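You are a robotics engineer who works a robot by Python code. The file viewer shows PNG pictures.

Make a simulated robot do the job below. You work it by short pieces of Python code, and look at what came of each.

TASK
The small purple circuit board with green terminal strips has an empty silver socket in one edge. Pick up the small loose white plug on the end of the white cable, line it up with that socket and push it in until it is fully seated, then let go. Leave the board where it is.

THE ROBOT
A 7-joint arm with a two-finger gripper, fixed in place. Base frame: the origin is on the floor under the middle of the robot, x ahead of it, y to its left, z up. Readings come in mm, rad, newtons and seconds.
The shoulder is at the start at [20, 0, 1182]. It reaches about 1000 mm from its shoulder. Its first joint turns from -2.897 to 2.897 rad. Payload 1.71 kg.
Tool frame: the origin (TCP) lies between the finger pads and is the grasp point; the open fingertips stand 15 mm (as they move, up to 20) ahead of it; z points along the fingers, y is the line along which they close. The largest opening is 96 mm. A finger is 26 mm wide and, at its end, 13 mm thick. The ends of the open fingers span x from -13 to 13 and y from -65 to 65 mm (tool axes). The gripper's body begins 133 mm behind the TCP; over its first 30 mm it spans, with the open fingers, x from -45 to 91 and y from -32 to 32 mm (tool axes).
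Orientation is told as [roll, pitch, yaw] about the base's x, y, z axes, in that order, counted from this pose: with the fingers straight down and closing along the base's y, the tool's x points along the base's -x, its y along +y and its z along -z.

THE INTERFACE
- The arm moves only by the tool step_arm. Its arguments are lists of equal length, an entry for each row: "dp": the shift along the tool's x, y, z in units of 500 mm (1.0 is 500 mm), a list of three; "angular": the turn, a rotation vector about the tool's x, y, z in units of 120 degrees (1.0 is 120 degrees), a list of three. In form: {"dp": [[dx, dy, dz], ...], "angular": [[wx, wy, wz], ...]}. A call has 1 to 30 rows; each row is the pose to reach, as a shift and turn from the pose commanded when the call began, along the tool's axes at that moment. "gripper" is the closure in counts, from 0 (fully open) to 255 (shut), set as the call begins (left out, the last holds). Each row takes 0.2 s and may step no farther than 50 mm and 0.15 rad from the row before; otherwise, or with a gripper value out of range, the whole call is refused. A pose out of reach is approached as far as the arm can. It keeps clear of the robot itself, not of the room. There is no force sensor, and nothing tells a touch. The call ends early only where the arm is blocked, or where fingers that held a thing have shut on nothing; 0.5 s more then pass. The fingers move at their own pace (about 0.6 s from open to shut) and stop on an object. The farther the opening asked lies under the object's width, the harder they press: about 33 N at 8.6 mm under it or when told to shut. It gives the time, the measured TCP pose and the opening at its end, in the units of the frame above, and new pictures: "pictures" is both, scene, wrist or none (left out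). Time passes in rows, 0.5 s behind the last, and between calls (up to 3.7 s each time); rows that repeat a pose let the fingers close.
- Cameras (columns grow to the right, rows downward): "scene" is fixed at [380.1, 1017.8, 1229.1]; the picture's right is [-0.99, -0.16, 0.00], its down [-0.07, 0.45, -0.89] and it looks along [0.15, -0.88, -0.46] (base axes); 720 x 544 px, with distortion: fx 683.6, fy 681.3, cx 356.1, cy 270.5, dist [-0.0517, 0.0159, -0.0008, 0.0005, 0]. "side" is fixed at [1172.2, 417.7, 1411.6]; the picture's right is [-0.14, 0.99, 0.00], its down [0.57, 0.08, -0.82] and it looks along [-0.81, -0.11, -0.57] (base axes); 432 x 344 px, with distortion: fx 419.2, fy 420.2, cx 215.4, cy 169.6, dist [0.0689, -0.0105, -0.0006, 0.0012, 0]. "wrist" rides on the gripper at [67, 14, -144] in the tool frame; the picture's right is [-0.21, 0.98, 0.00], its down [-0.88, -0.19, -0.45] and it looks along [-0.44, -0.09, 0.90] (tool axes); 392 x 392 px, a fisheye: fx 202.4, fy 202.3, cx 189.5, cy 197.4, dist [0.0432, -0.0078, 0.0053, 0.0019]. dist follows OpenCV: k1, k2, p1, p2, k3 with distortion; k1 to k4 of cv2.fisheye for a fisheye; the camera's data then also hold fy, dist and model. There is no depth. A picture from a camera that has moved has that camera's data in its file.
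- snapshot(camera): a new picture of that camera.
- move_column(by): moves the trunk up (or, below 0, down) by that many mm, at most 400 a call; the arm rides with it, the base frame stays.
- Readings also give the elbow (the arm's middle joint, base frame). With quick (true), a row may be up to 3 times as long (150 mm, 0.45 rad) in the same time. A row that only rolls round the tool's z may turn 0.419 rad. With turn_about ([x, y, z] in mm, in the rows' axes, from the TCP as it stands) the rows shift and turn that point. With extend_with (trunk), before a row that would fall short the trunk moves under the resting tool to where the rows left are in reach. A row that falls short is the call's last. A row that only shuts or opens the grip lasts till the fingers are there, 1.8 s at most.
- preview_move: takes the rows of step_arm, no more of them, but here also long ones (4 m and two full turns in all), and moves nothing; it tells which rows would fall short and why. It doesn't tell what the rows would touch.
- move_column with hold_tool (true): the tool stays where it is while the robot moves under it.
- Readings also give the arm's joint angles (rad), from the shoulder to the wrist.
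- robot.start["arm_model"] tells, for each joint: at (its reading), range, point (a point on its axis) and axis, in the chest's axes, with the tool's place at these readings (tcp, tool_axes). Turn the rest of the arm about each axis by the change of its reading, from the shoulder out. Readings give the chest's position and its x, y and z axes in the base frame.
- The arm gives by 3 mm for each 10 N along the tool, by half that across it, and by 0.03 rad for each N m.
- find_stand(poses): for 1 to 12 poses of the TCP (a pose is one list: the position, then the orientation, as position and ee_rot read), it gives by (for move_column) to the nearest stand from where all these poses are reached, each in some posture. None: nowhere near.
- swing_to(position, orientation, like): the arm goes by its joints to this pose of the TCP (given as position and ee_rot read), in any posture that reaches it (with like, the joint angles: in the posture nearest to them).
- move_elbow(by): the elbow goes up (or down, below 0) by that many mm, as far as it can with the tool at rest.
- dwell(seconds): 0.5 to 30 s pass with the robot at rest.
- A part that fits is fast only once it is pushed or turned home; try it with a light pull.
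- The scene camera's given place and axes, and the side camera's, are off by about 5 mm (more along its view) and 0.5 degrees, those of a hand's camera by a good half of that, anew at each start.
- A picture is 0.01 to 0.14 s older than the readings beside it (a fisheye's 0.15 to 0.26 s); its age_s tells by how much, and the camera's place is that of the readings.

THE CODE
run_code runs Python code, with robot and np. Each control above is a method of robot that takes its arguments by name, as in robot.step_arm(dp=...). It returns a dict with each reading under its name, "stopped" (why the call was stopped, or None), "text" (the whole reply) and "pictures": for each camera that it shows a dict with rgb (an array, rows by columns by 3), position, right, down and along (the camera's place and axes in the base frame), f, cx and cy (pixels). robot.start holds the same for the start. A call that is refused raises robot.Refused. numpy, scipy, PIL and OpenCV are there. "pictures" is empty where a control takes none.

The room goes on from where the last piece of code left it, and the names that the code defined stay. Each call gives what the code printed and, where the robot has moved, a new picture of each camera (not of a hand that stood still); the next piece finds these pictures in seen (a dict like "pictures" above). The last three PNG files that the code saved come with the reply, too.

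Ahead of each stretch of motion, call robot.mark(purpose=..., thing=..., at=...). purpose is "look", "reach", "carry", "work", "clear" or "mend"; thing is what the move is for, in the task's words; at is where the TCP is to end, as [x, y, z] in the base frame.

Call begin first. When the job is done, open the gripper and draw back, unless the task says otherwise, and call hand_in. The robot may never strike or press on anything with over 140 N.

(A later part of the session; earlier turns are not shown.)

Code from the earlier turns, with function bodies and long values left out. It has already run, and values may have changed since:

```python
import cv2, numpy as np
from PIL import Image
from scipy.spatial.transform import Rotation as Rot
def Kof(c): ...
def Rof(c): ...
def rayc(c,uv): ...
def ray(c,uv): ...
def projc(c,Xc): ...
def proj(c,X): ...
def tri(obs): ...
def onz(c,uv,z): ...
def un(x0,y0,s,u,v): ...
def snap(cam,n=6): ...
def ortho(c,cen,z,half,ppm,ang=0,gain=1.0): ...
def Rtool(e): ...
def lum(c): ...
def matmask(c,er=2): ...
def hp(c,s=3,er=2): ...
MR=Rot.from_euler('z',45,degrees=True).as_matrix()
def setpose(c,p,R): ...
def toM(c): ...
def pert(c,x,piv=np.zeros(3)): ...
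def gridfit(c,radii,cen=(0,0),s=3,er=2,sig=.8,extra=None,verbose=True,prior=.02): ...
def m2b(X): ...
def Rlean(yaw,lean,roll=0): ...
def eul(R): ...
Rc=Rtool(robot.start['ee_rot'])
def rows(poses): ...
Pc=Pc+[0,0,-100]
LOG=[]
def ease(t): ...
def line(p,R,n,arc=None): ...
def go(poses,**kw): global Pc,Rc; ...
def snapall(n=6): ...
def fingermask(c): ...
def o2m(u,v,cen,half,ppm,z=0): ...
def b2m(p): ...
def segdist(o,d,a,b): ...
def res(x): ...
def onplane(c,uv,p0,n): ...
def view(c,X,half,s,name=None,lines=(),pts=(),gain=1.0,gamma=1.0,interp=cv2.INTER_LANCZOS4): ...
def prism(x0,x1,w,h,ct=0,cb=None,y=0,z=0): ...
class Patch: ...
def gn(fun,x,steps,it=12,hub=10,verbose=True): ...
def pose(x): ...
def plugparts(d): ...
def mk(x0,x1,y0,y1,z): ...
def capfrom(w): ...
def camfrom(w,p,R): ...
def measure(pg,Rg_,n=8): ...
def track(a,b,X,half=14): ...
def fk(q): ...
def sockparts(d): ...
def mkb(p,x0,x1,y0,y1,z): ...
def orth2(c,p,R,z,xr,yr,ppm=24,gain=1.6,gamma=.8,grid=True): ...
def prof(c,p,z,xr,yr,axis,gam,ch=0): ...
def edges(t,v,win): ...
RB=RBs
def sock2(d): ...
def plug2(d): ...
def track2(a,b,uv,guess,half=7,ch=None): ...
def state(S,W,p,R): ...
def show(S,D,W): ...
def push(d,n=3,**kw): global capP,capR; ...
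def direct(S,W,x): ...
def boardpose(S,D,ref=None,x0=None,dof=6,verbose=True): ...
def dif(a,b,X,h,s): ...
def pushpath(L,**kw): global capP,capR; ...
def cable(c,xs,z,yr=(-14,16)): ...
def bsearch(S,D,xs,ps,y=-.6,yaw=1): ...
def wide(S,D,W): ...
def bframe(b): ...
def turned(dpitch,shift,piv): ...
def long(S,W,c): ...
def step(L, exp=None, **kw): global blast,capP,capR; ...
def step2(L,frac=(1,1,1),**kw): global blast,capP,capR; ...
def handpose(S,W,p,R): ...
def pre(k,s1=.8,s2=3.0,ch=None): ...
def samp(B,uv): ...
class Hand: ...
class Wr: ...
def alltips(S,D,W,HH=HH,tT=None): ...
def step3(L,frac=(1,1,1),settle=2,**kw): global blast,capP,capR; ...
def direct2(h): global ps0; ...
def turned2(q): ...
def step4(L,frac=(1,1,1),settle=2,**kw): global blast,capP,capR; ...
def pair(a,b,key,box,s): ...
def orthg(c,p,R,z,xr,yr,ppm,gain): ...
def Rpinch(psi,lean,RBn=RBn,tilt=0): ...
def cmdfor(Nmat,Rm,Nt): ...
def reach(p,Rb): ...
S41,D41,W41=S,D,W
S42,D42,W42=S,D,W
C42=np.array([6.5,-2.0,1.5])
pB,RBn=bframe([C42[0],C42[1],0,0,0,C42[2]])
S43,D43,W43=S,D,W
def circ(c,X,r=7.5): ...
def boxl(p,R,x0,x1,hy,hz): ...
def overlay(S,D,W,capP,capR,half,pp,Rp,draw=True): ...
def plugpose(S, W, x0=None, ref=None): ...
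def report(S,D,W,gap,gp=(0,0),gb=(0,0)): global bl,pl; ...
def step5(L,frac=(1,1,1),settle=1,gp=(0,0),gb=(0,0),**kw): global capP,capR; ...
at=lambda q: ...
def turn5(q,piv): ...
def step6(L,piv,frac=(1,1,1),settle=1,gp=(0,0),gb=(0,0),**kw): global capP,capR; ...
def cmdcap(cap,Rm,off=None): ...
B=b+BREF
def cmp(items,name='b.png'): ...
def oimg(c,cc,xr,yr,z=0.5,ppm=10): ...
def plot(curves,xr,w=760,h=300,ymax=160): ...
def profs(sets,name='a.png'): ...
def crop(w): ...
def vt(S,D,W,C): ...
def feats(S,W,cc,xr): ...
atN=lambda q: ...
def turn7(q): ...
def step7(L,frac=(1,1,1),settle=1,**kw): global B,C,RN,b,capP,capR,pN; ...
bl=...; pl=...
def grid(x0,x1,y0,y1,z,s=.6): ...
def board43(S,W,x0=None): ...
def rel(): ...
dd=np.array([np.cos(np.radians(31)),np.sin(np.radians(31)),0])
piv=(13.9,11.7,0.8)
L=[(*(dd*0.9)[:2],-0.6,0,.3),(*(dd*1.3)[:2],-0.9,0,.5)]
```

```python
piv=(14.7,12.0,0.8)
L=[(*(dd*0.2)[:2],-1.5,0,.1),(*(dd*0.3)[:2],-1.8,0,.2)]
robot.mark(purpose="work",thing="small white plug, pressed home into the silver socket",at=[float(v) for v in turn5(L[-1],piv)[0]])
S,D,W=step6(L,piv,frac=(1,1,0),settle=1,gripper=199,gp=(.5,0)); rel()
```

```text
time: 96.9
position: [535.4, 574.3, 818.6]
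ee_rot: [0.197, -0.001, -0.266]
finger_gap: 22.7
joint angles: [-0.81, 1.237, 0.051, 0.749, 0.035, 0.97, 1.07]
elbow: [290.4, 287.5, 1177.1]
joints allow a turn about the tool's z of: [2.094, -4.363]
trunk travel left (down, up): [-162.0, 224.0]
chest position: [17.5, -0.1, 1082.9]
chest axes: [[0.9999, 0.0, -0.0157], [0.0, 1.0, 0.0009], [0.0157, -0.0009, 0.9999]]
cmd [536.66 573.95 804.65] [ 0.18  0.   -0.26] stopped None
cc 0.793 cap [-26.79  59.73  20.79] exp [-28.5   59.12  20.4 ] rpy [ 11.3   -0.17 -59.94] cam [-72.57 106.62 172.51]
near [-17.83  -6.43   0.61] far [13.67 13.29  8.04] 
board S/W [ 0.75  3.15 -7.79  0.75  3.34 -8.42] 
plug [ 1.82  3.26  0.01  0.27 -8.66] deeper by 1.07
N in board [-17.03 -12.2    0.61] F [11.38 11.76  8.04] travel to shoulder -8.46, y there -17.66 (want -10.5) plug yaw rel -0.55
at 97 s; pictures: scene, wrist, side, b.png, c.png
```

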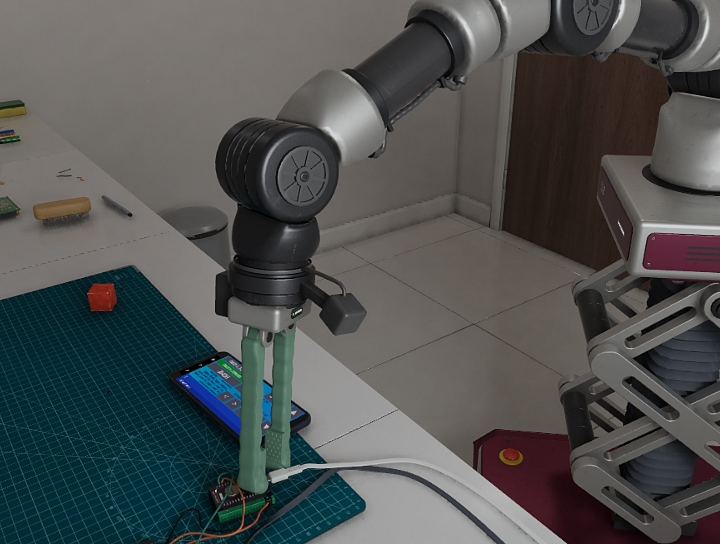

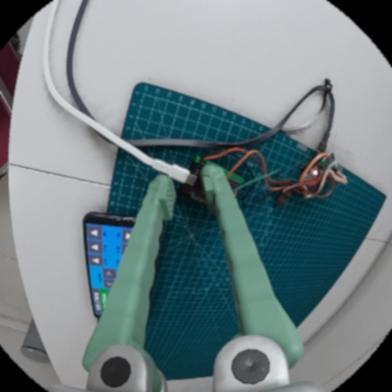

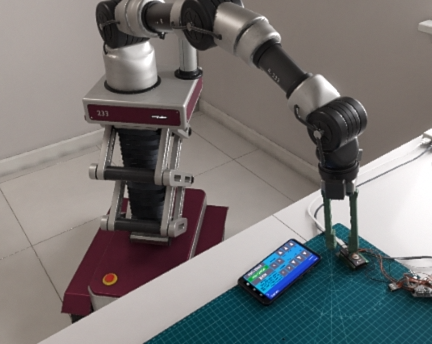

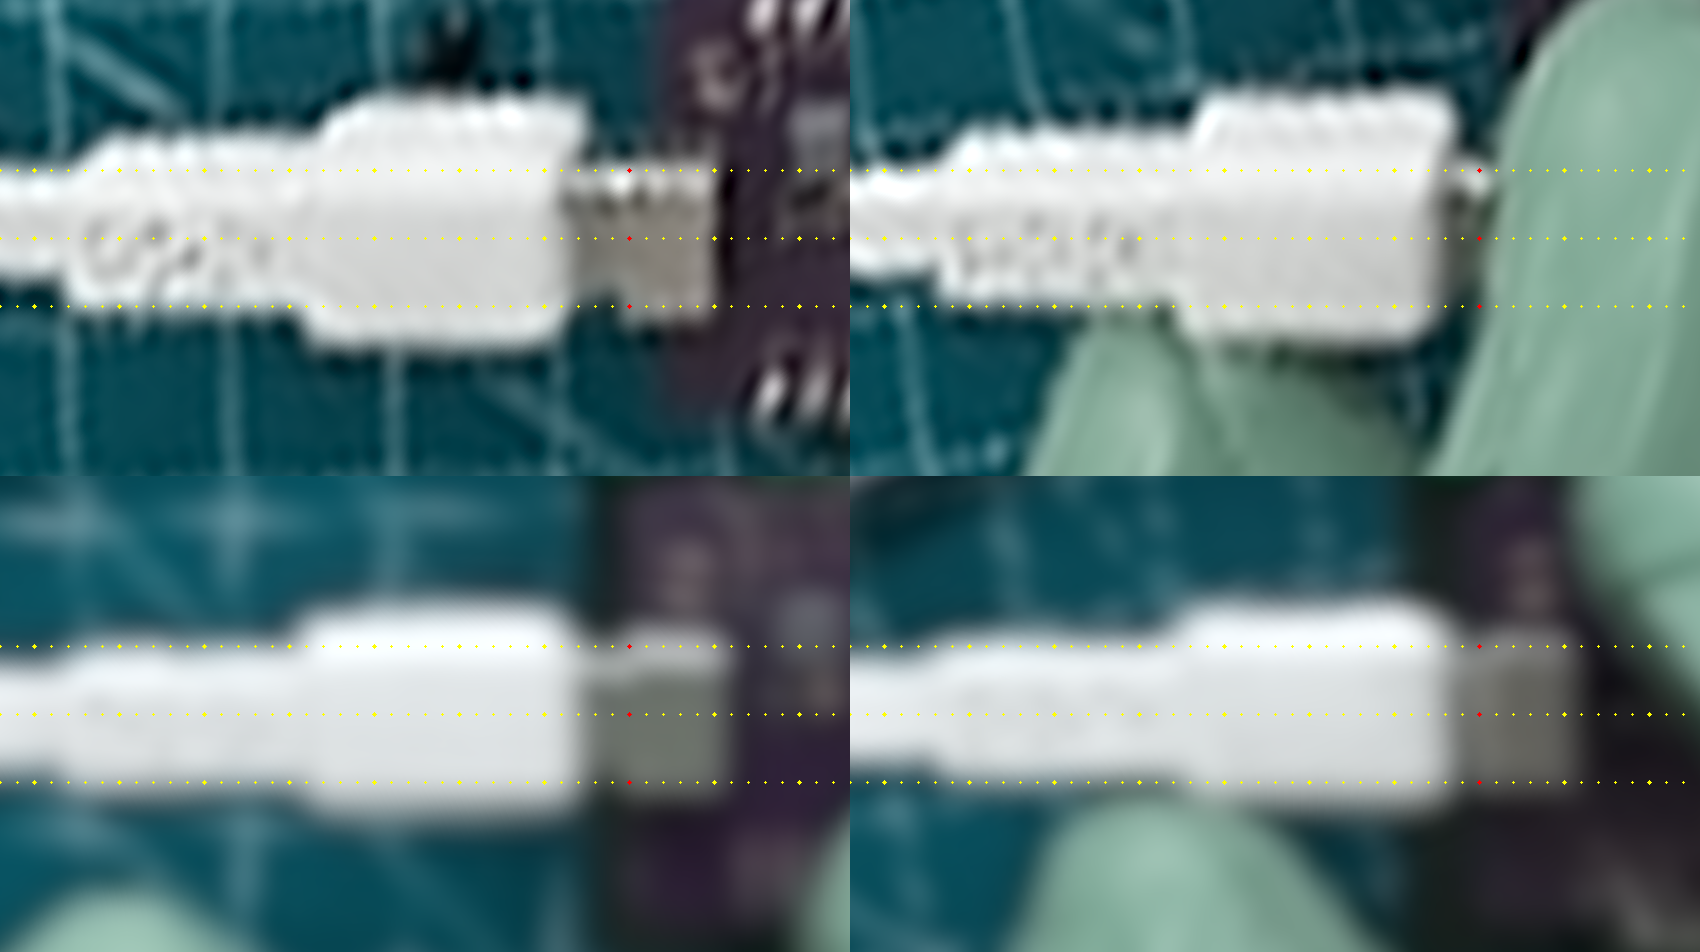

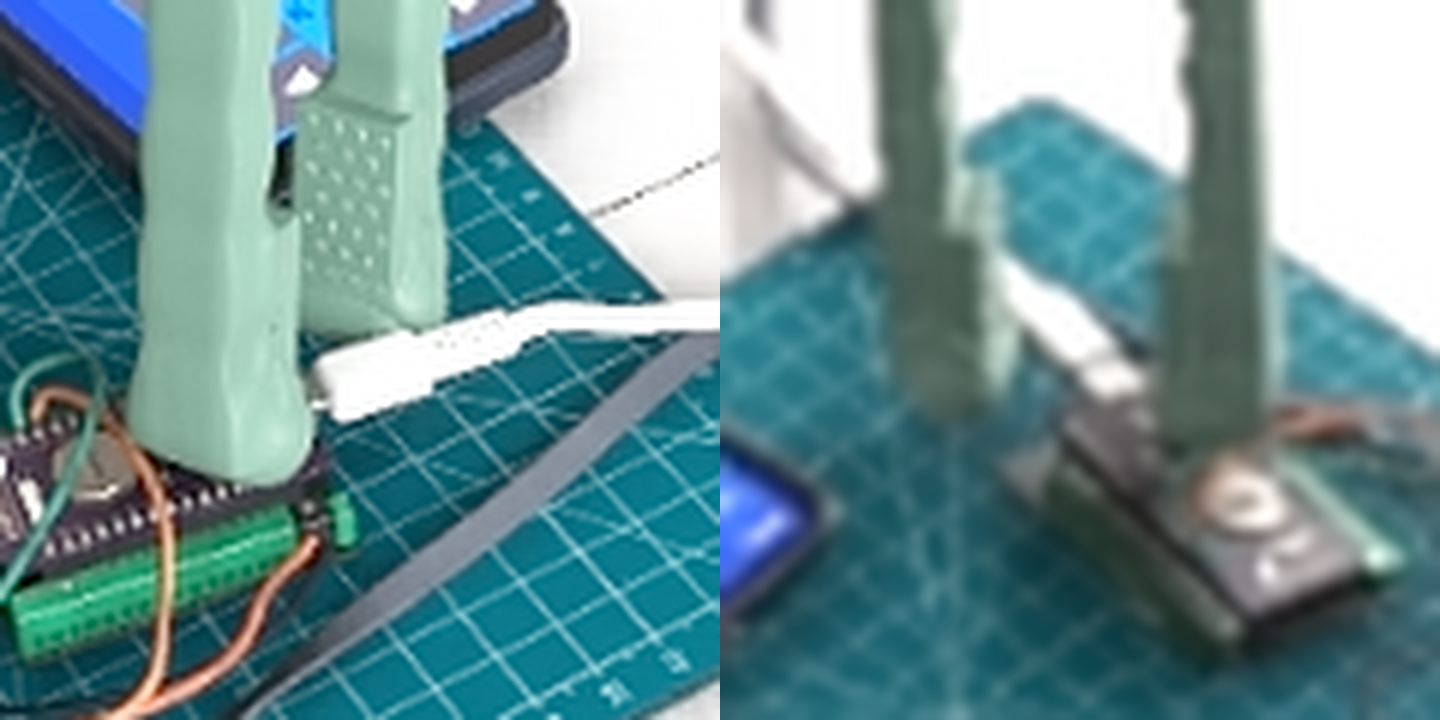

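```python
Cn=np.r_[C42[:2]+(Rot.from_euler('z',C42[2],degrees=True).as_matrix()@[bl[0],bl[1],0])[:2],C42[2]+bl[2]]; print(Cn)
pN,RN=bframe([Cn[0],Cn[1],0,0,0,Cn[2]])
piv=(14.0,12.5,0.8)
T=[turn5(q,piv)[:2] for q in [(0,0,1,0,2.2),(0,0,3.5,0,4.5),(0,0,8,0,5),(0,-.3,14,0,5),(0,-.5,21,0,5.5)]]
Rg=Rlean(45-3.45+Cn[2]+1,6); Rgm=MR.T@Rg
tgt=pN+RN@[-13,0,13]
p2=cmdcap(tgt,Rgm,np.array([1.9,6.0,-1.5]))
pa,Ra=T[-1]; rv=Rot.from_matrix(Ra.T@Rg).as_rotvec(); n=9; poses=list(T)
for k in range(1,n+1):
    t=k/n; s=ease(t); poses.append((pa+(p2-pa)*s+np.array([0,0,4.])*np.sin(np.pi*t),Ra@Rot.from_rotvec(rv*s).as_matrix()))
print(p2,pa,max(np.linalg.norm(Rot.from_matrix(a[1].T@b_[1]).as_rotvec()) for a,b_ in zip(poses,poses[1:])))
t=robot.preview_move(**rows(poses))['text']; print(t)
if t.startswith('every'):
    robot.mark(purpose="reach",thing="small white plug, for a light pull",at=[float(v) for v in p2])
    r=go(poses+[poses[-1]])
    S,D,W,capP,capR=measure(tgt,Rgm,14)
    wide(S,D,W)
    for x0 in (Cn,Cn+[-.5,-1,2.5]): C=boardpose(S,D,dof=3,x0=x0)
    pN,RN=bframe([C[0],C[1],0,0,0,C[2]]); print('cap in board',RN.T@(capP-pN))
    Image.fromarray(np.hstack([np.vstack([orth2(k,p,R,0.5,(-37,13),14,17,g,.8) for k,g in((s,1.3),(w,1.15))]) for s,w,p,R in((S42,W42,pB,RBn),(S,W,pN,RN))])).save('b.png')
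```

```text
[ 7.17  1.26 -6.61]
[523.44 573.16 823.88] [539.07 573.58 825.65] 0.13470388172722678
every row is in reach
time: 100.2
position: [520.8, 573.1, 826.9]
ee_rot: [-0.002, -0.104, 0.624]
finger_gap: 21.2
joint angles: [-0.848, 1.253, 0.103, 0.677, -0.155, 1.105, 0.312]
elbow: [276.8, 298.9, 1169.3]
joints allow a turn about the tool's z of: [2.793, -3.491]
trunk travel left (down, up): [-162.0, 224.0]
chest position: [16.6, 0.4, 1081.4]
chest axes: [[0.9999, 0.0, -0.0166], [0.0, 1.0, 0.0], [0.0166, 0.0, 0.9999]]
cmd [523.44 573.16 823.88] [ 0.   -0.1   0.63] stopped None
cc 0.823 cap [-39.58  66.4   28.87] exp [-39.47  66.4   29.45] rpy [-0.05 -6.15 -8.93] cam [-115.44   92.57  173.34]
board 3 [ 5.29  0.37 -4.08] cost 1.911
board 3 [ 5.29  0.37 -4.08] cost 1.911
cap in board [-11.29   1.58  12.42]
at 100 s; pictures: scene, wrist, side, c.png, b.png
```

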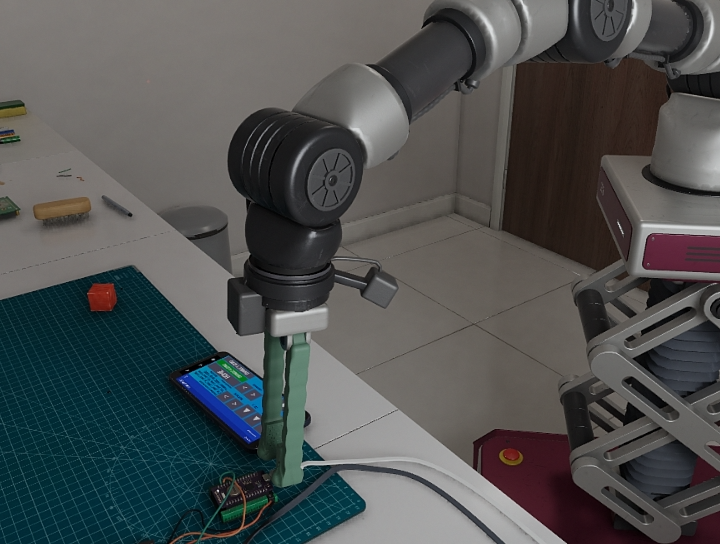

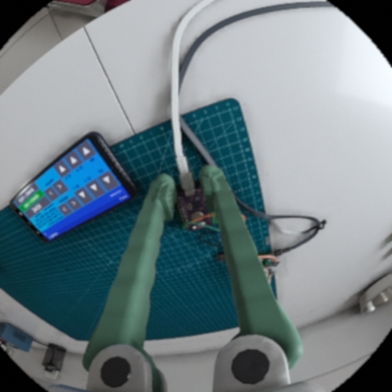

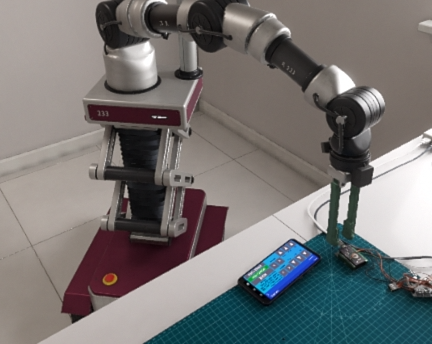

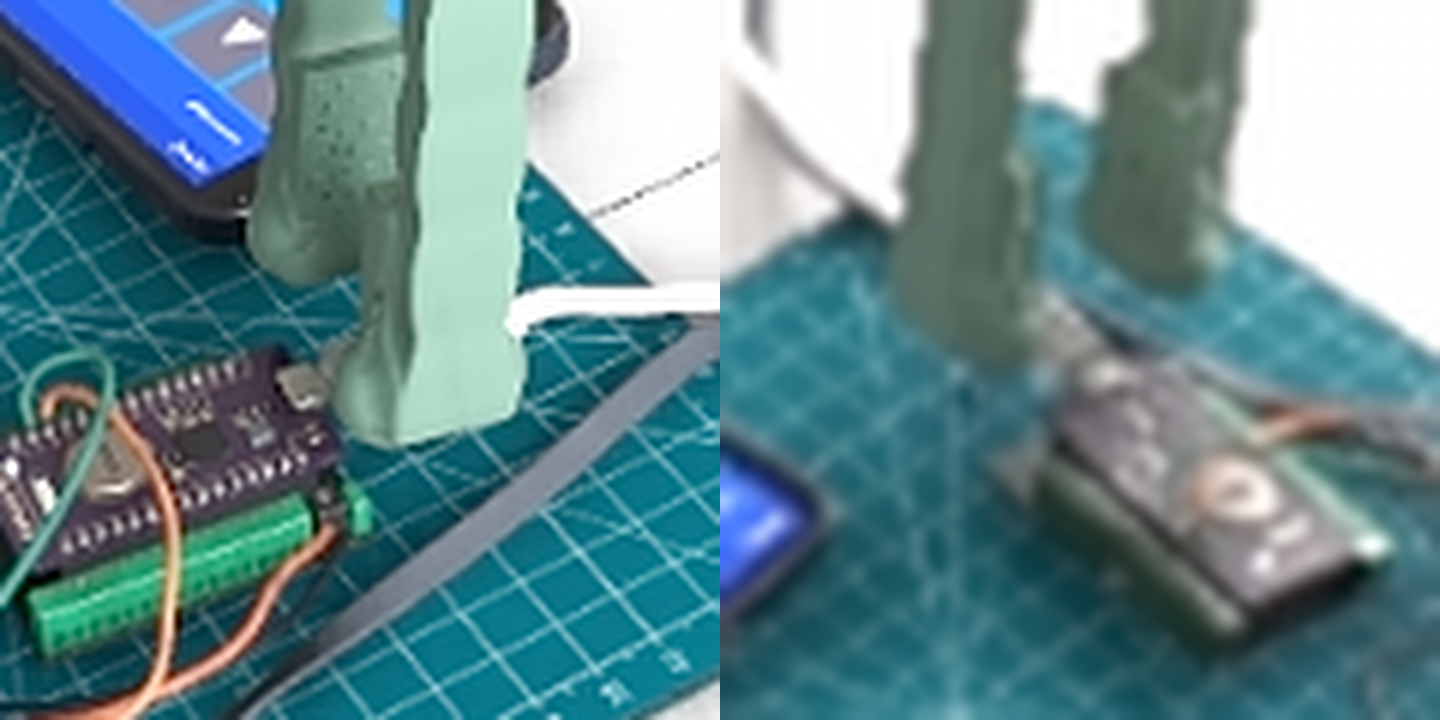

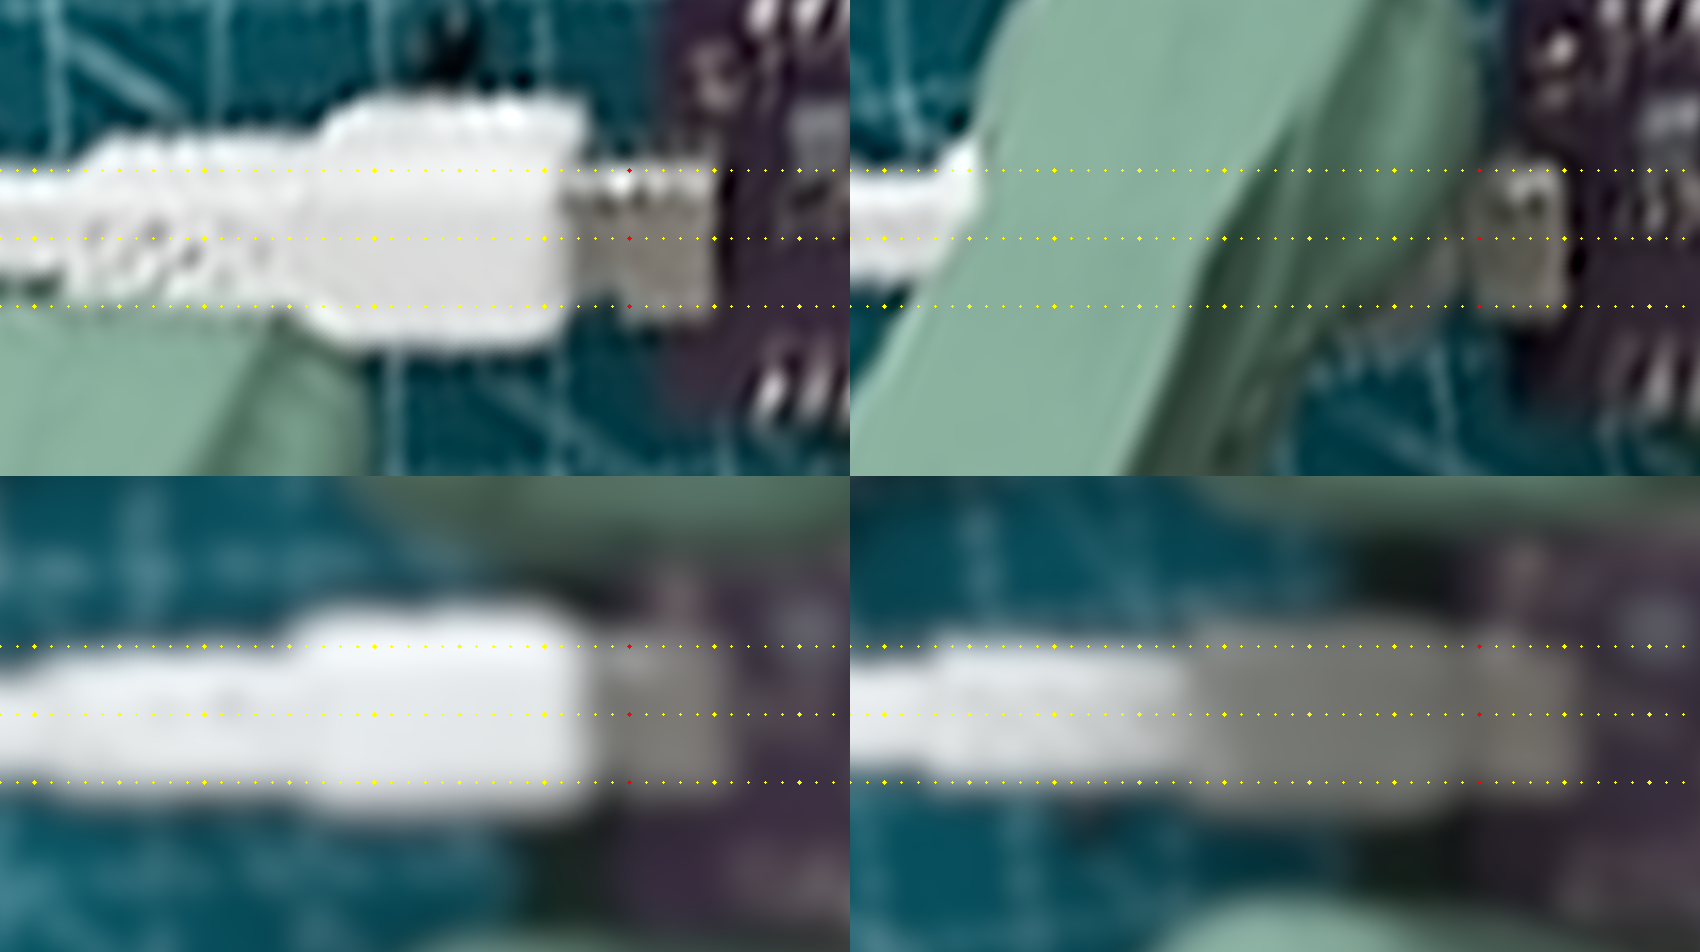

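```python
S69,D69,W69,C69=S,D,W,C.copy()
tipN=capR.T@(pN+RN@[0,1.58,12.42]-capP)
q=np.array([-2.9,-1.4,-12.6,0,1.4])
L=[q*np.array([ease(min(1,k/3)),ease(min(1,k/3)),ease(k/5),0,ease(min(1,k/3))]) for k in range(1,6)]
T=[turn7(x) for x in L+[L[-1]]]
robot.mark(purpose="reach",thing="small white plug, for a light pull",at=[float(v) for v in T[-1][0]])
r=go([t[:2] for t in T])
S,D,W,capP,capR=measure(T[-1][2]+RN@q[:3],T[-1][3],14)
C=boardpose(S,D,dof=3,x0=C); pN,RN=bframe([C[0],C[1],0,0,0,C[2]]); print('cap in board',RN.T@(capP-pN))
wide(S,D,W)
```

```text
time: 101.5
position: [520.8, 570.7, 815.1]
ee_rot: [-0.001, -0.1, 0.646]
finger_gap: 21.2
joint angles: [-0.841, 1.262, 0.108, 0.696, -0.155, 1.08, 0.29]
elbow: [278.4, 296.3, 1166.7]
joints allow a turn about the tool's z of: [2.967, -3.491]
trunk travel left (down, up): [-162.0, 224.0]
chest position: [16.7, 0.6, 1081.4]
chest axes: [[0.9999, 0.0, -0.0168], [0.0, 1.0, -0.0001], [0.0168, 0.0001, 0.9999]]
cmd [522.18 570.04 811.28] [ 0.   -0.1   0.65] stopped None
cc 0.836 cap [-43.07  65.38  17.22] exp [-42.68  65.12  16.27] rpy [ 0.07 -5.75 -7.68] cam [-118.54   89.43  162.26]
board 3 [ 5.32  0.34 -4.04] cost 1.782
cap in board [-14.65   0.16   0.77]
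at 102 s; pictures: scene, wrist, side, c.png
```

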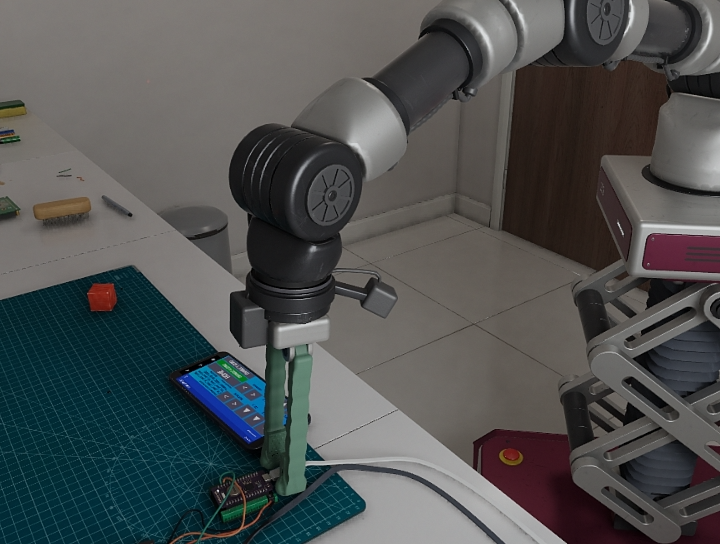

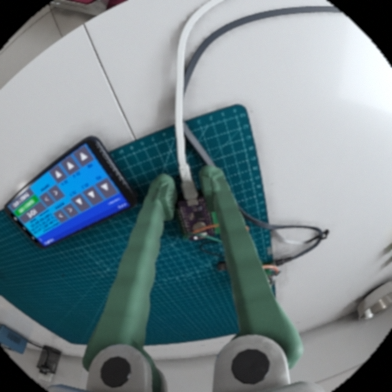

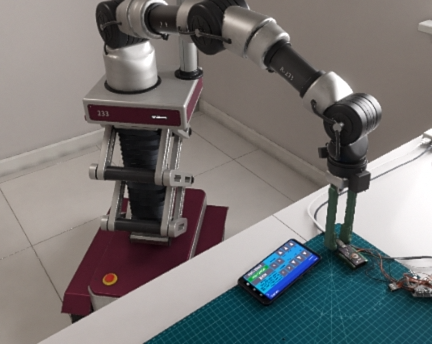

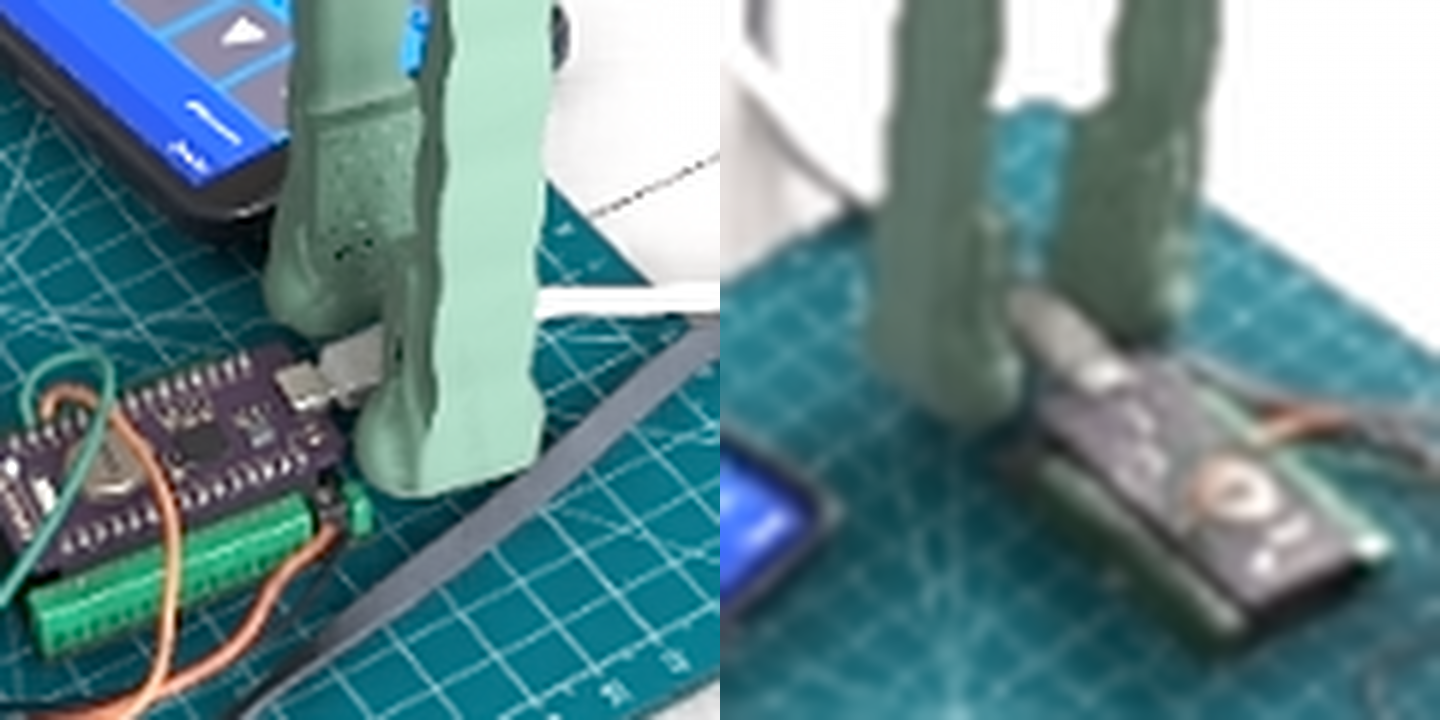

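```python
S70,D70,W70,C70=S,D,W,C.copy()
tipN=capR.T@(pN-capP)
def step8(L,guess,**kw):
    global capP,capR,C,pN,RN,B
    T=[turn7(x) for x in L+[L[-1]]]
    r=go([t[:2] for t in T],**kw)
    S,D,W,capP,capR=measure(T[-1][2]+RN@np.array(L[-1][:3]),T[-1][3],14)
    boardpose(S,D,dof=3,x0=C); C=boardpose(S,D,dof=3,x0=C+guess); B=boardpose(S,D,x0=np.array([C[0],C[1],0,0,0,C[2]]))
    pN,RN=bframe([C[0],C[1],0,0,0,C[2]]); print('cap in board',RN.T@(capP-pN))
    cmp([(S41,W41,HIST41),(S70,W70,C70),(S,W,C)]); wide(S,D,W); return S,D,W
HIST41=np.array([6.51,-2.02,1.72])
L=[(0,0,0),(0,0,0),(-0.8,0,0),(-1.9,0,0),(-2.6,0,0)]
robot.mark(purpose="work",thing="small white plug, light pull to check its seat",at=[float(v) for v in turn7(L[-1])[0]])
S,D,W=step8(L,np.array([-2.3,.2,0]),gripper=242)
```

```text
time: 103.1
position: [518.7, 568.4, 814.3]
ee_rot: [-0.003, -0.108, 0.647]
finger_gap: 11.0
joint angles: [-0.845, 1.243, 0.105, 0.74, -0.159, 1.052, 0.297]
elbow: [278.2, 293.0, 1176.9]
joints allow a turn about the tool's z of: [2.967, -3.491]
trunk travel left (down, up): [-162.0, 224.0]
chest position: [16.6, 0.5, 1081.4]
chest axes: [[0.9999, 0.0, -0.0166], [0.0, 1.0, -0.0001], [0.0166, 0.0001, 0.9999]]
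cmd [520.12 568.45 811.28] [ 0.   -0.1   0.65] stopped None
cc 0.842 cap [-44.59  65.85  16.69] exp [-45.65  65.72  17.22] rpy [-0.13 -6.11 -7.66] cam [-120.88   90.53  161.19]
board 3 [ 3.02 -0.07 -4.02] cost 1.893
board 3 [ 3.02 -0.07 -4.02] cost 1.893
board 6 [ 3.18  0.32  0.34  0.45 -0.16 -3.94] cost 1.825
cap in board [-13.95   0.99   0.24]
at 103 s; pictures: scene, wrist, side, b.png, c.png
```

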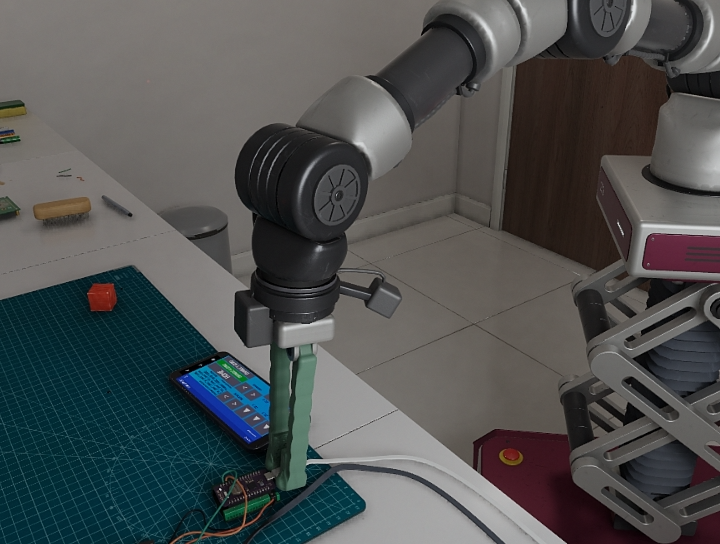

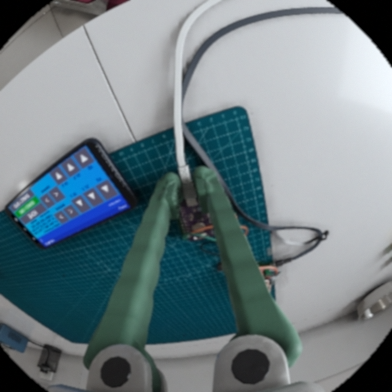

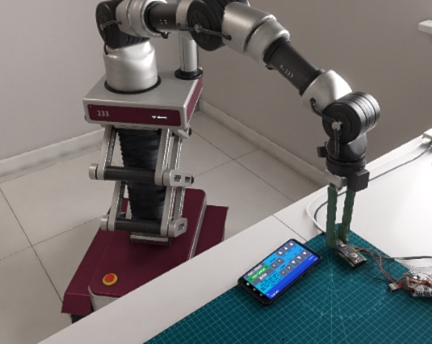

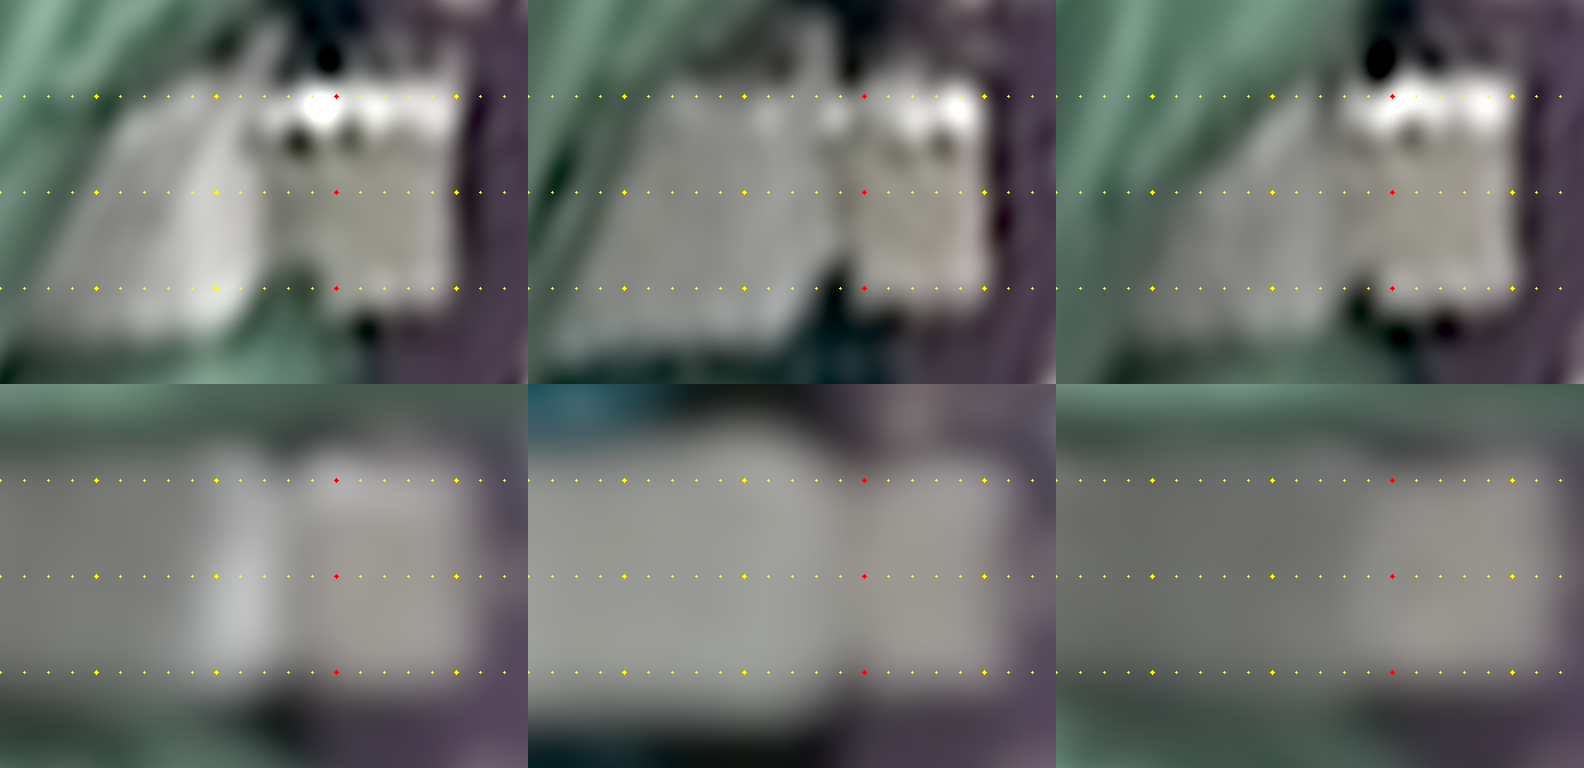

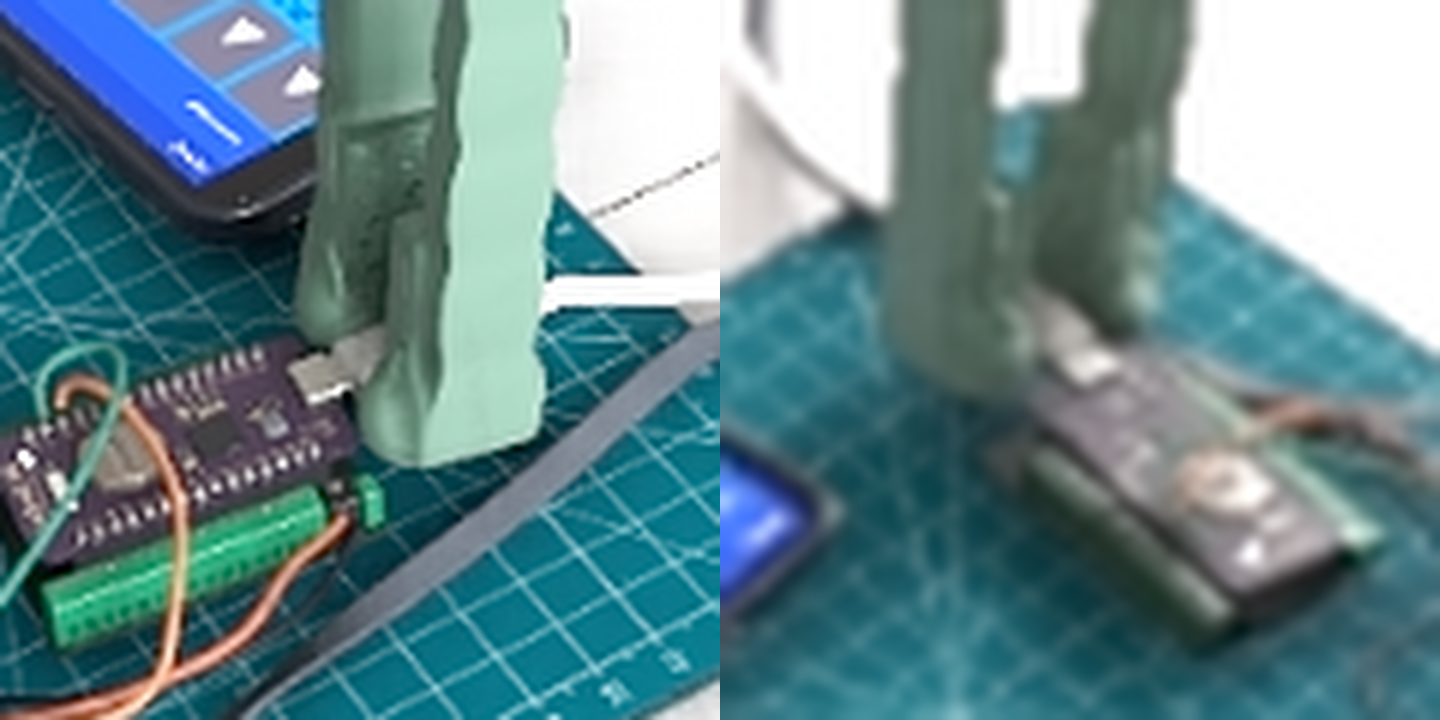

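```python
tipN=capR.T@(pN-capP)
q=np.r_[RN.T@RB@np.array([-3.2,-0.2,-0.2]),0,4.0]
L=[q*ease(k/4) for k in range(1,5)]
robot.mark(purpose="mend",thing="purple circuit board, drawn back to its place by the seated plug",at=[float(v) for v in turn7(L[-1])[0]])
S,D,W=step8(L,np.array([-3.1,0,4.]))
```

```text
time: 104.4
position: [515.8, 564.7, 814.5]
ee_rot: [-0.002, -0.104, 0.718]
finger_gap: 11.0
joint angles: [-0.833, 1.225, 0.12, 0.782, -0.168, 1.028, 0.229]
elbow: [279.7, 294.4, 1183.9]
joints allow a turn about the tool's z of: [2.967, -3.316]
trunk travel left (down, up): [-162.0, 224.0]
chest position: [16.7, 0.6, 1081.4]
chest axes: [[0.9999, 0.0, -0.0167], [0.0, 1.0, -0.0002], [0.0167, 0.0002, 0.9999]]
cmd [518.48 565.31 811.08] [ 0.   -0.1   0.72] stopped None
cc 0.82 cap [-48.65  64.76  16.43] exp [-47.95  64.88  16.49] rpy [-0.17 -6.19 -3.39] cam [-126.76   83.82  160.82]
board 3 [-0.54  0.1  -0.29] cost 1.789
board 3 [-0.54  0.1  -0.29] cost 1.789
board 6 [-0.46  0.4   0.3   0.11  0.2  -0.51] cost 1.768
cap in board [-14.28   0.4   -0.02]
at 104 s; pictures: scene, wrist, side, b.png, c.png
```

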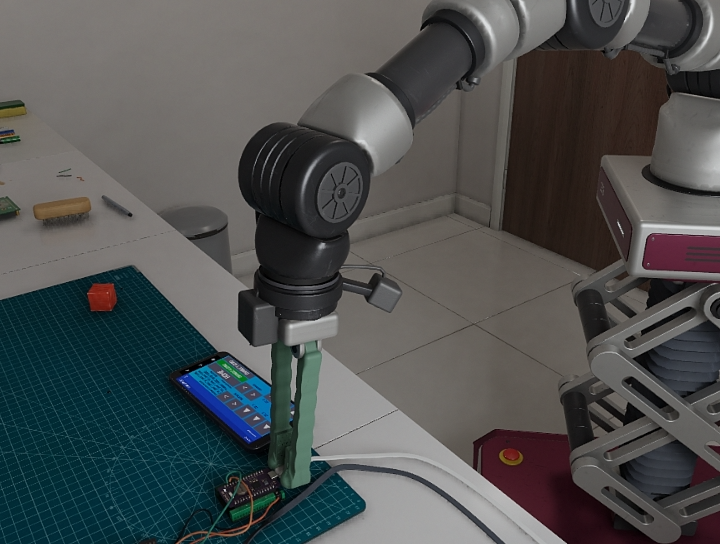

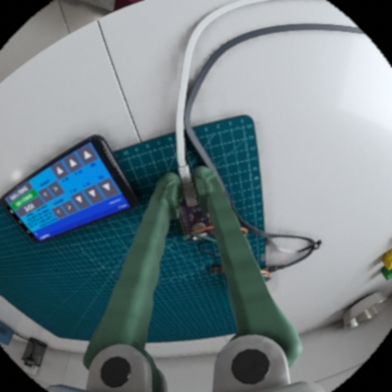

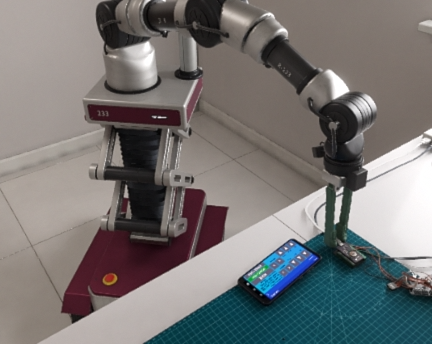

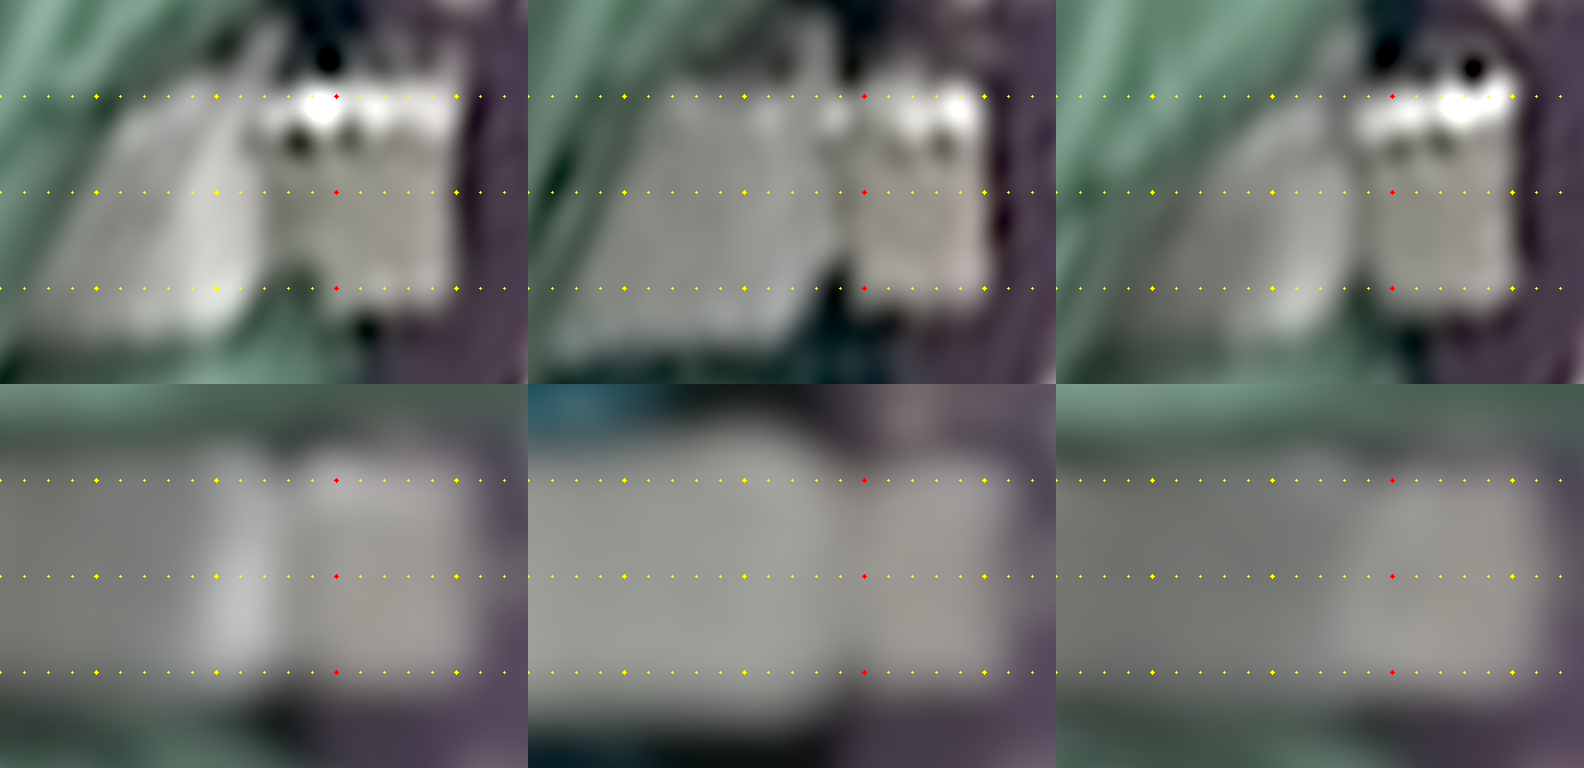

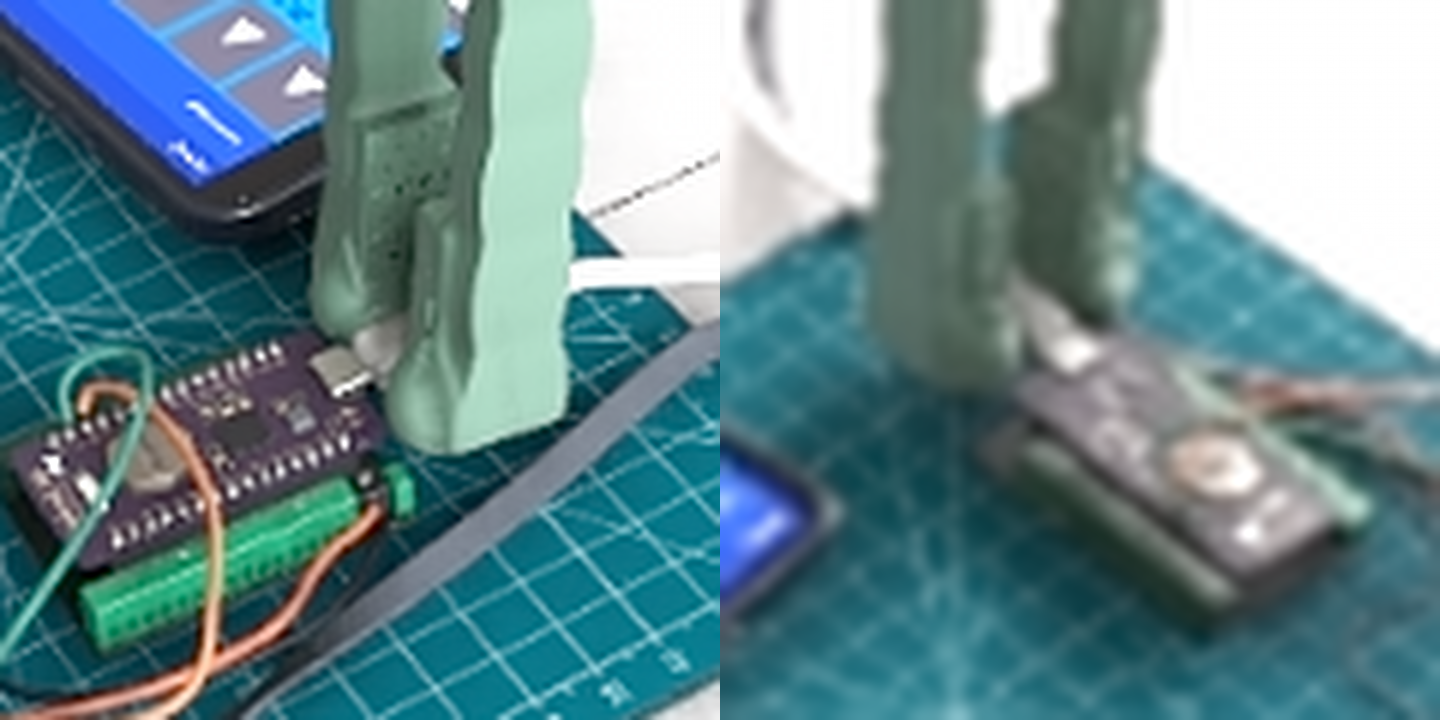

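```python
back=MR@RB@np.array([-45.,0,0]); n=9
poses=[(Pc.copy(),Rc.copy())]*2+[(Pc+np.array([0,0,115.])*ease(k/n)+back*ease(k/n)**2,Rc.copy()) for k in range(1,n+1)]
t=robot.preview_move(**rows(poses))['text']; print(t)
if t.startswith('every'):
    robot.mark(purpose="clear",thing="small white plug",at=[float(v) for v in poses[-1][0]])
    r=go(poses+[poses[-1]],gripper=160)
    S,D,W,capP,capR=measure(capP+RB@[-45,0,115.],capR,14)
    C=boardpose(S,D,dof=3,x0=C); B=boardpose(S,D,x0=np.array([C[0],C[1],0,0,0,C[2]])); pN,RN=bframe([C[0],C[1],0,0,0,C[2]])
    Image.fromarray(np.vstack([orth2(s,p,R,0.5,(-37,13),11,24,1.25,.8) for s,p,R in((S43,pB,RBn),(S,pN,RN))])).save('b.png')
    wide(S,D,W)
    Image.fromarray(np.vstack([np.hstack([cv2.resize(k['rgb'],(720,544)) for k in pr]) for pr in((robot.start['pictures']['scene'],robot.start['pictures']['side']),(S,D))])).save('a.png')
    print('other module px shift',track2(LOG[0]['D'],D,(415,283),[0,0],9,0),'phone',track2(LOG[6]['D'],D,(275,262),[0,0],12,0))
```

```text
every row is in reach
time: 108.0
position: [482.0, 535.4, 929.1]
ee_rot: [0.0, -0.107, 0.72]
finger_gap: 35.6
joint angles: [-0.805, 0.93, 0.173, 1.07, -0.197, 1.042, 0.272]
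elbow: [254.7, 253.1, 1291.8]
joints allow a turn about the tool's z of: [3.142, -3.491]
trunk travel left (down, up): [-162.0, 224.0]
chest position: [17.8, -0.9, 1084.1]
chest axes: [[0.9999, 0.0, -0.0165], [0.0, 1.0, 0.0], [0.0165, 0.0, 0.9999]]
cmd [484.8  535.46 926.08] [ 0.   -0.1   0.72] stopped None
cc 0.71 cap [-93.49  67.29 131.18] exp [-93.57  67.47 131.43] rpy [ 0.11 -6.09 -3.55] cam [-171.34   85.8   275.78]
board 3 [ 0.65 -0.11 -0.76] cost 1.517
board 6 [ 0.69  0.05  0.15  0.23  0.08 -0.84] cost 1.503
other module px shift [0.87 0.79] phone [ 0. -0.]
at 108 s; pictures: scene, wrist, side, b.png, c.png, a.png
```

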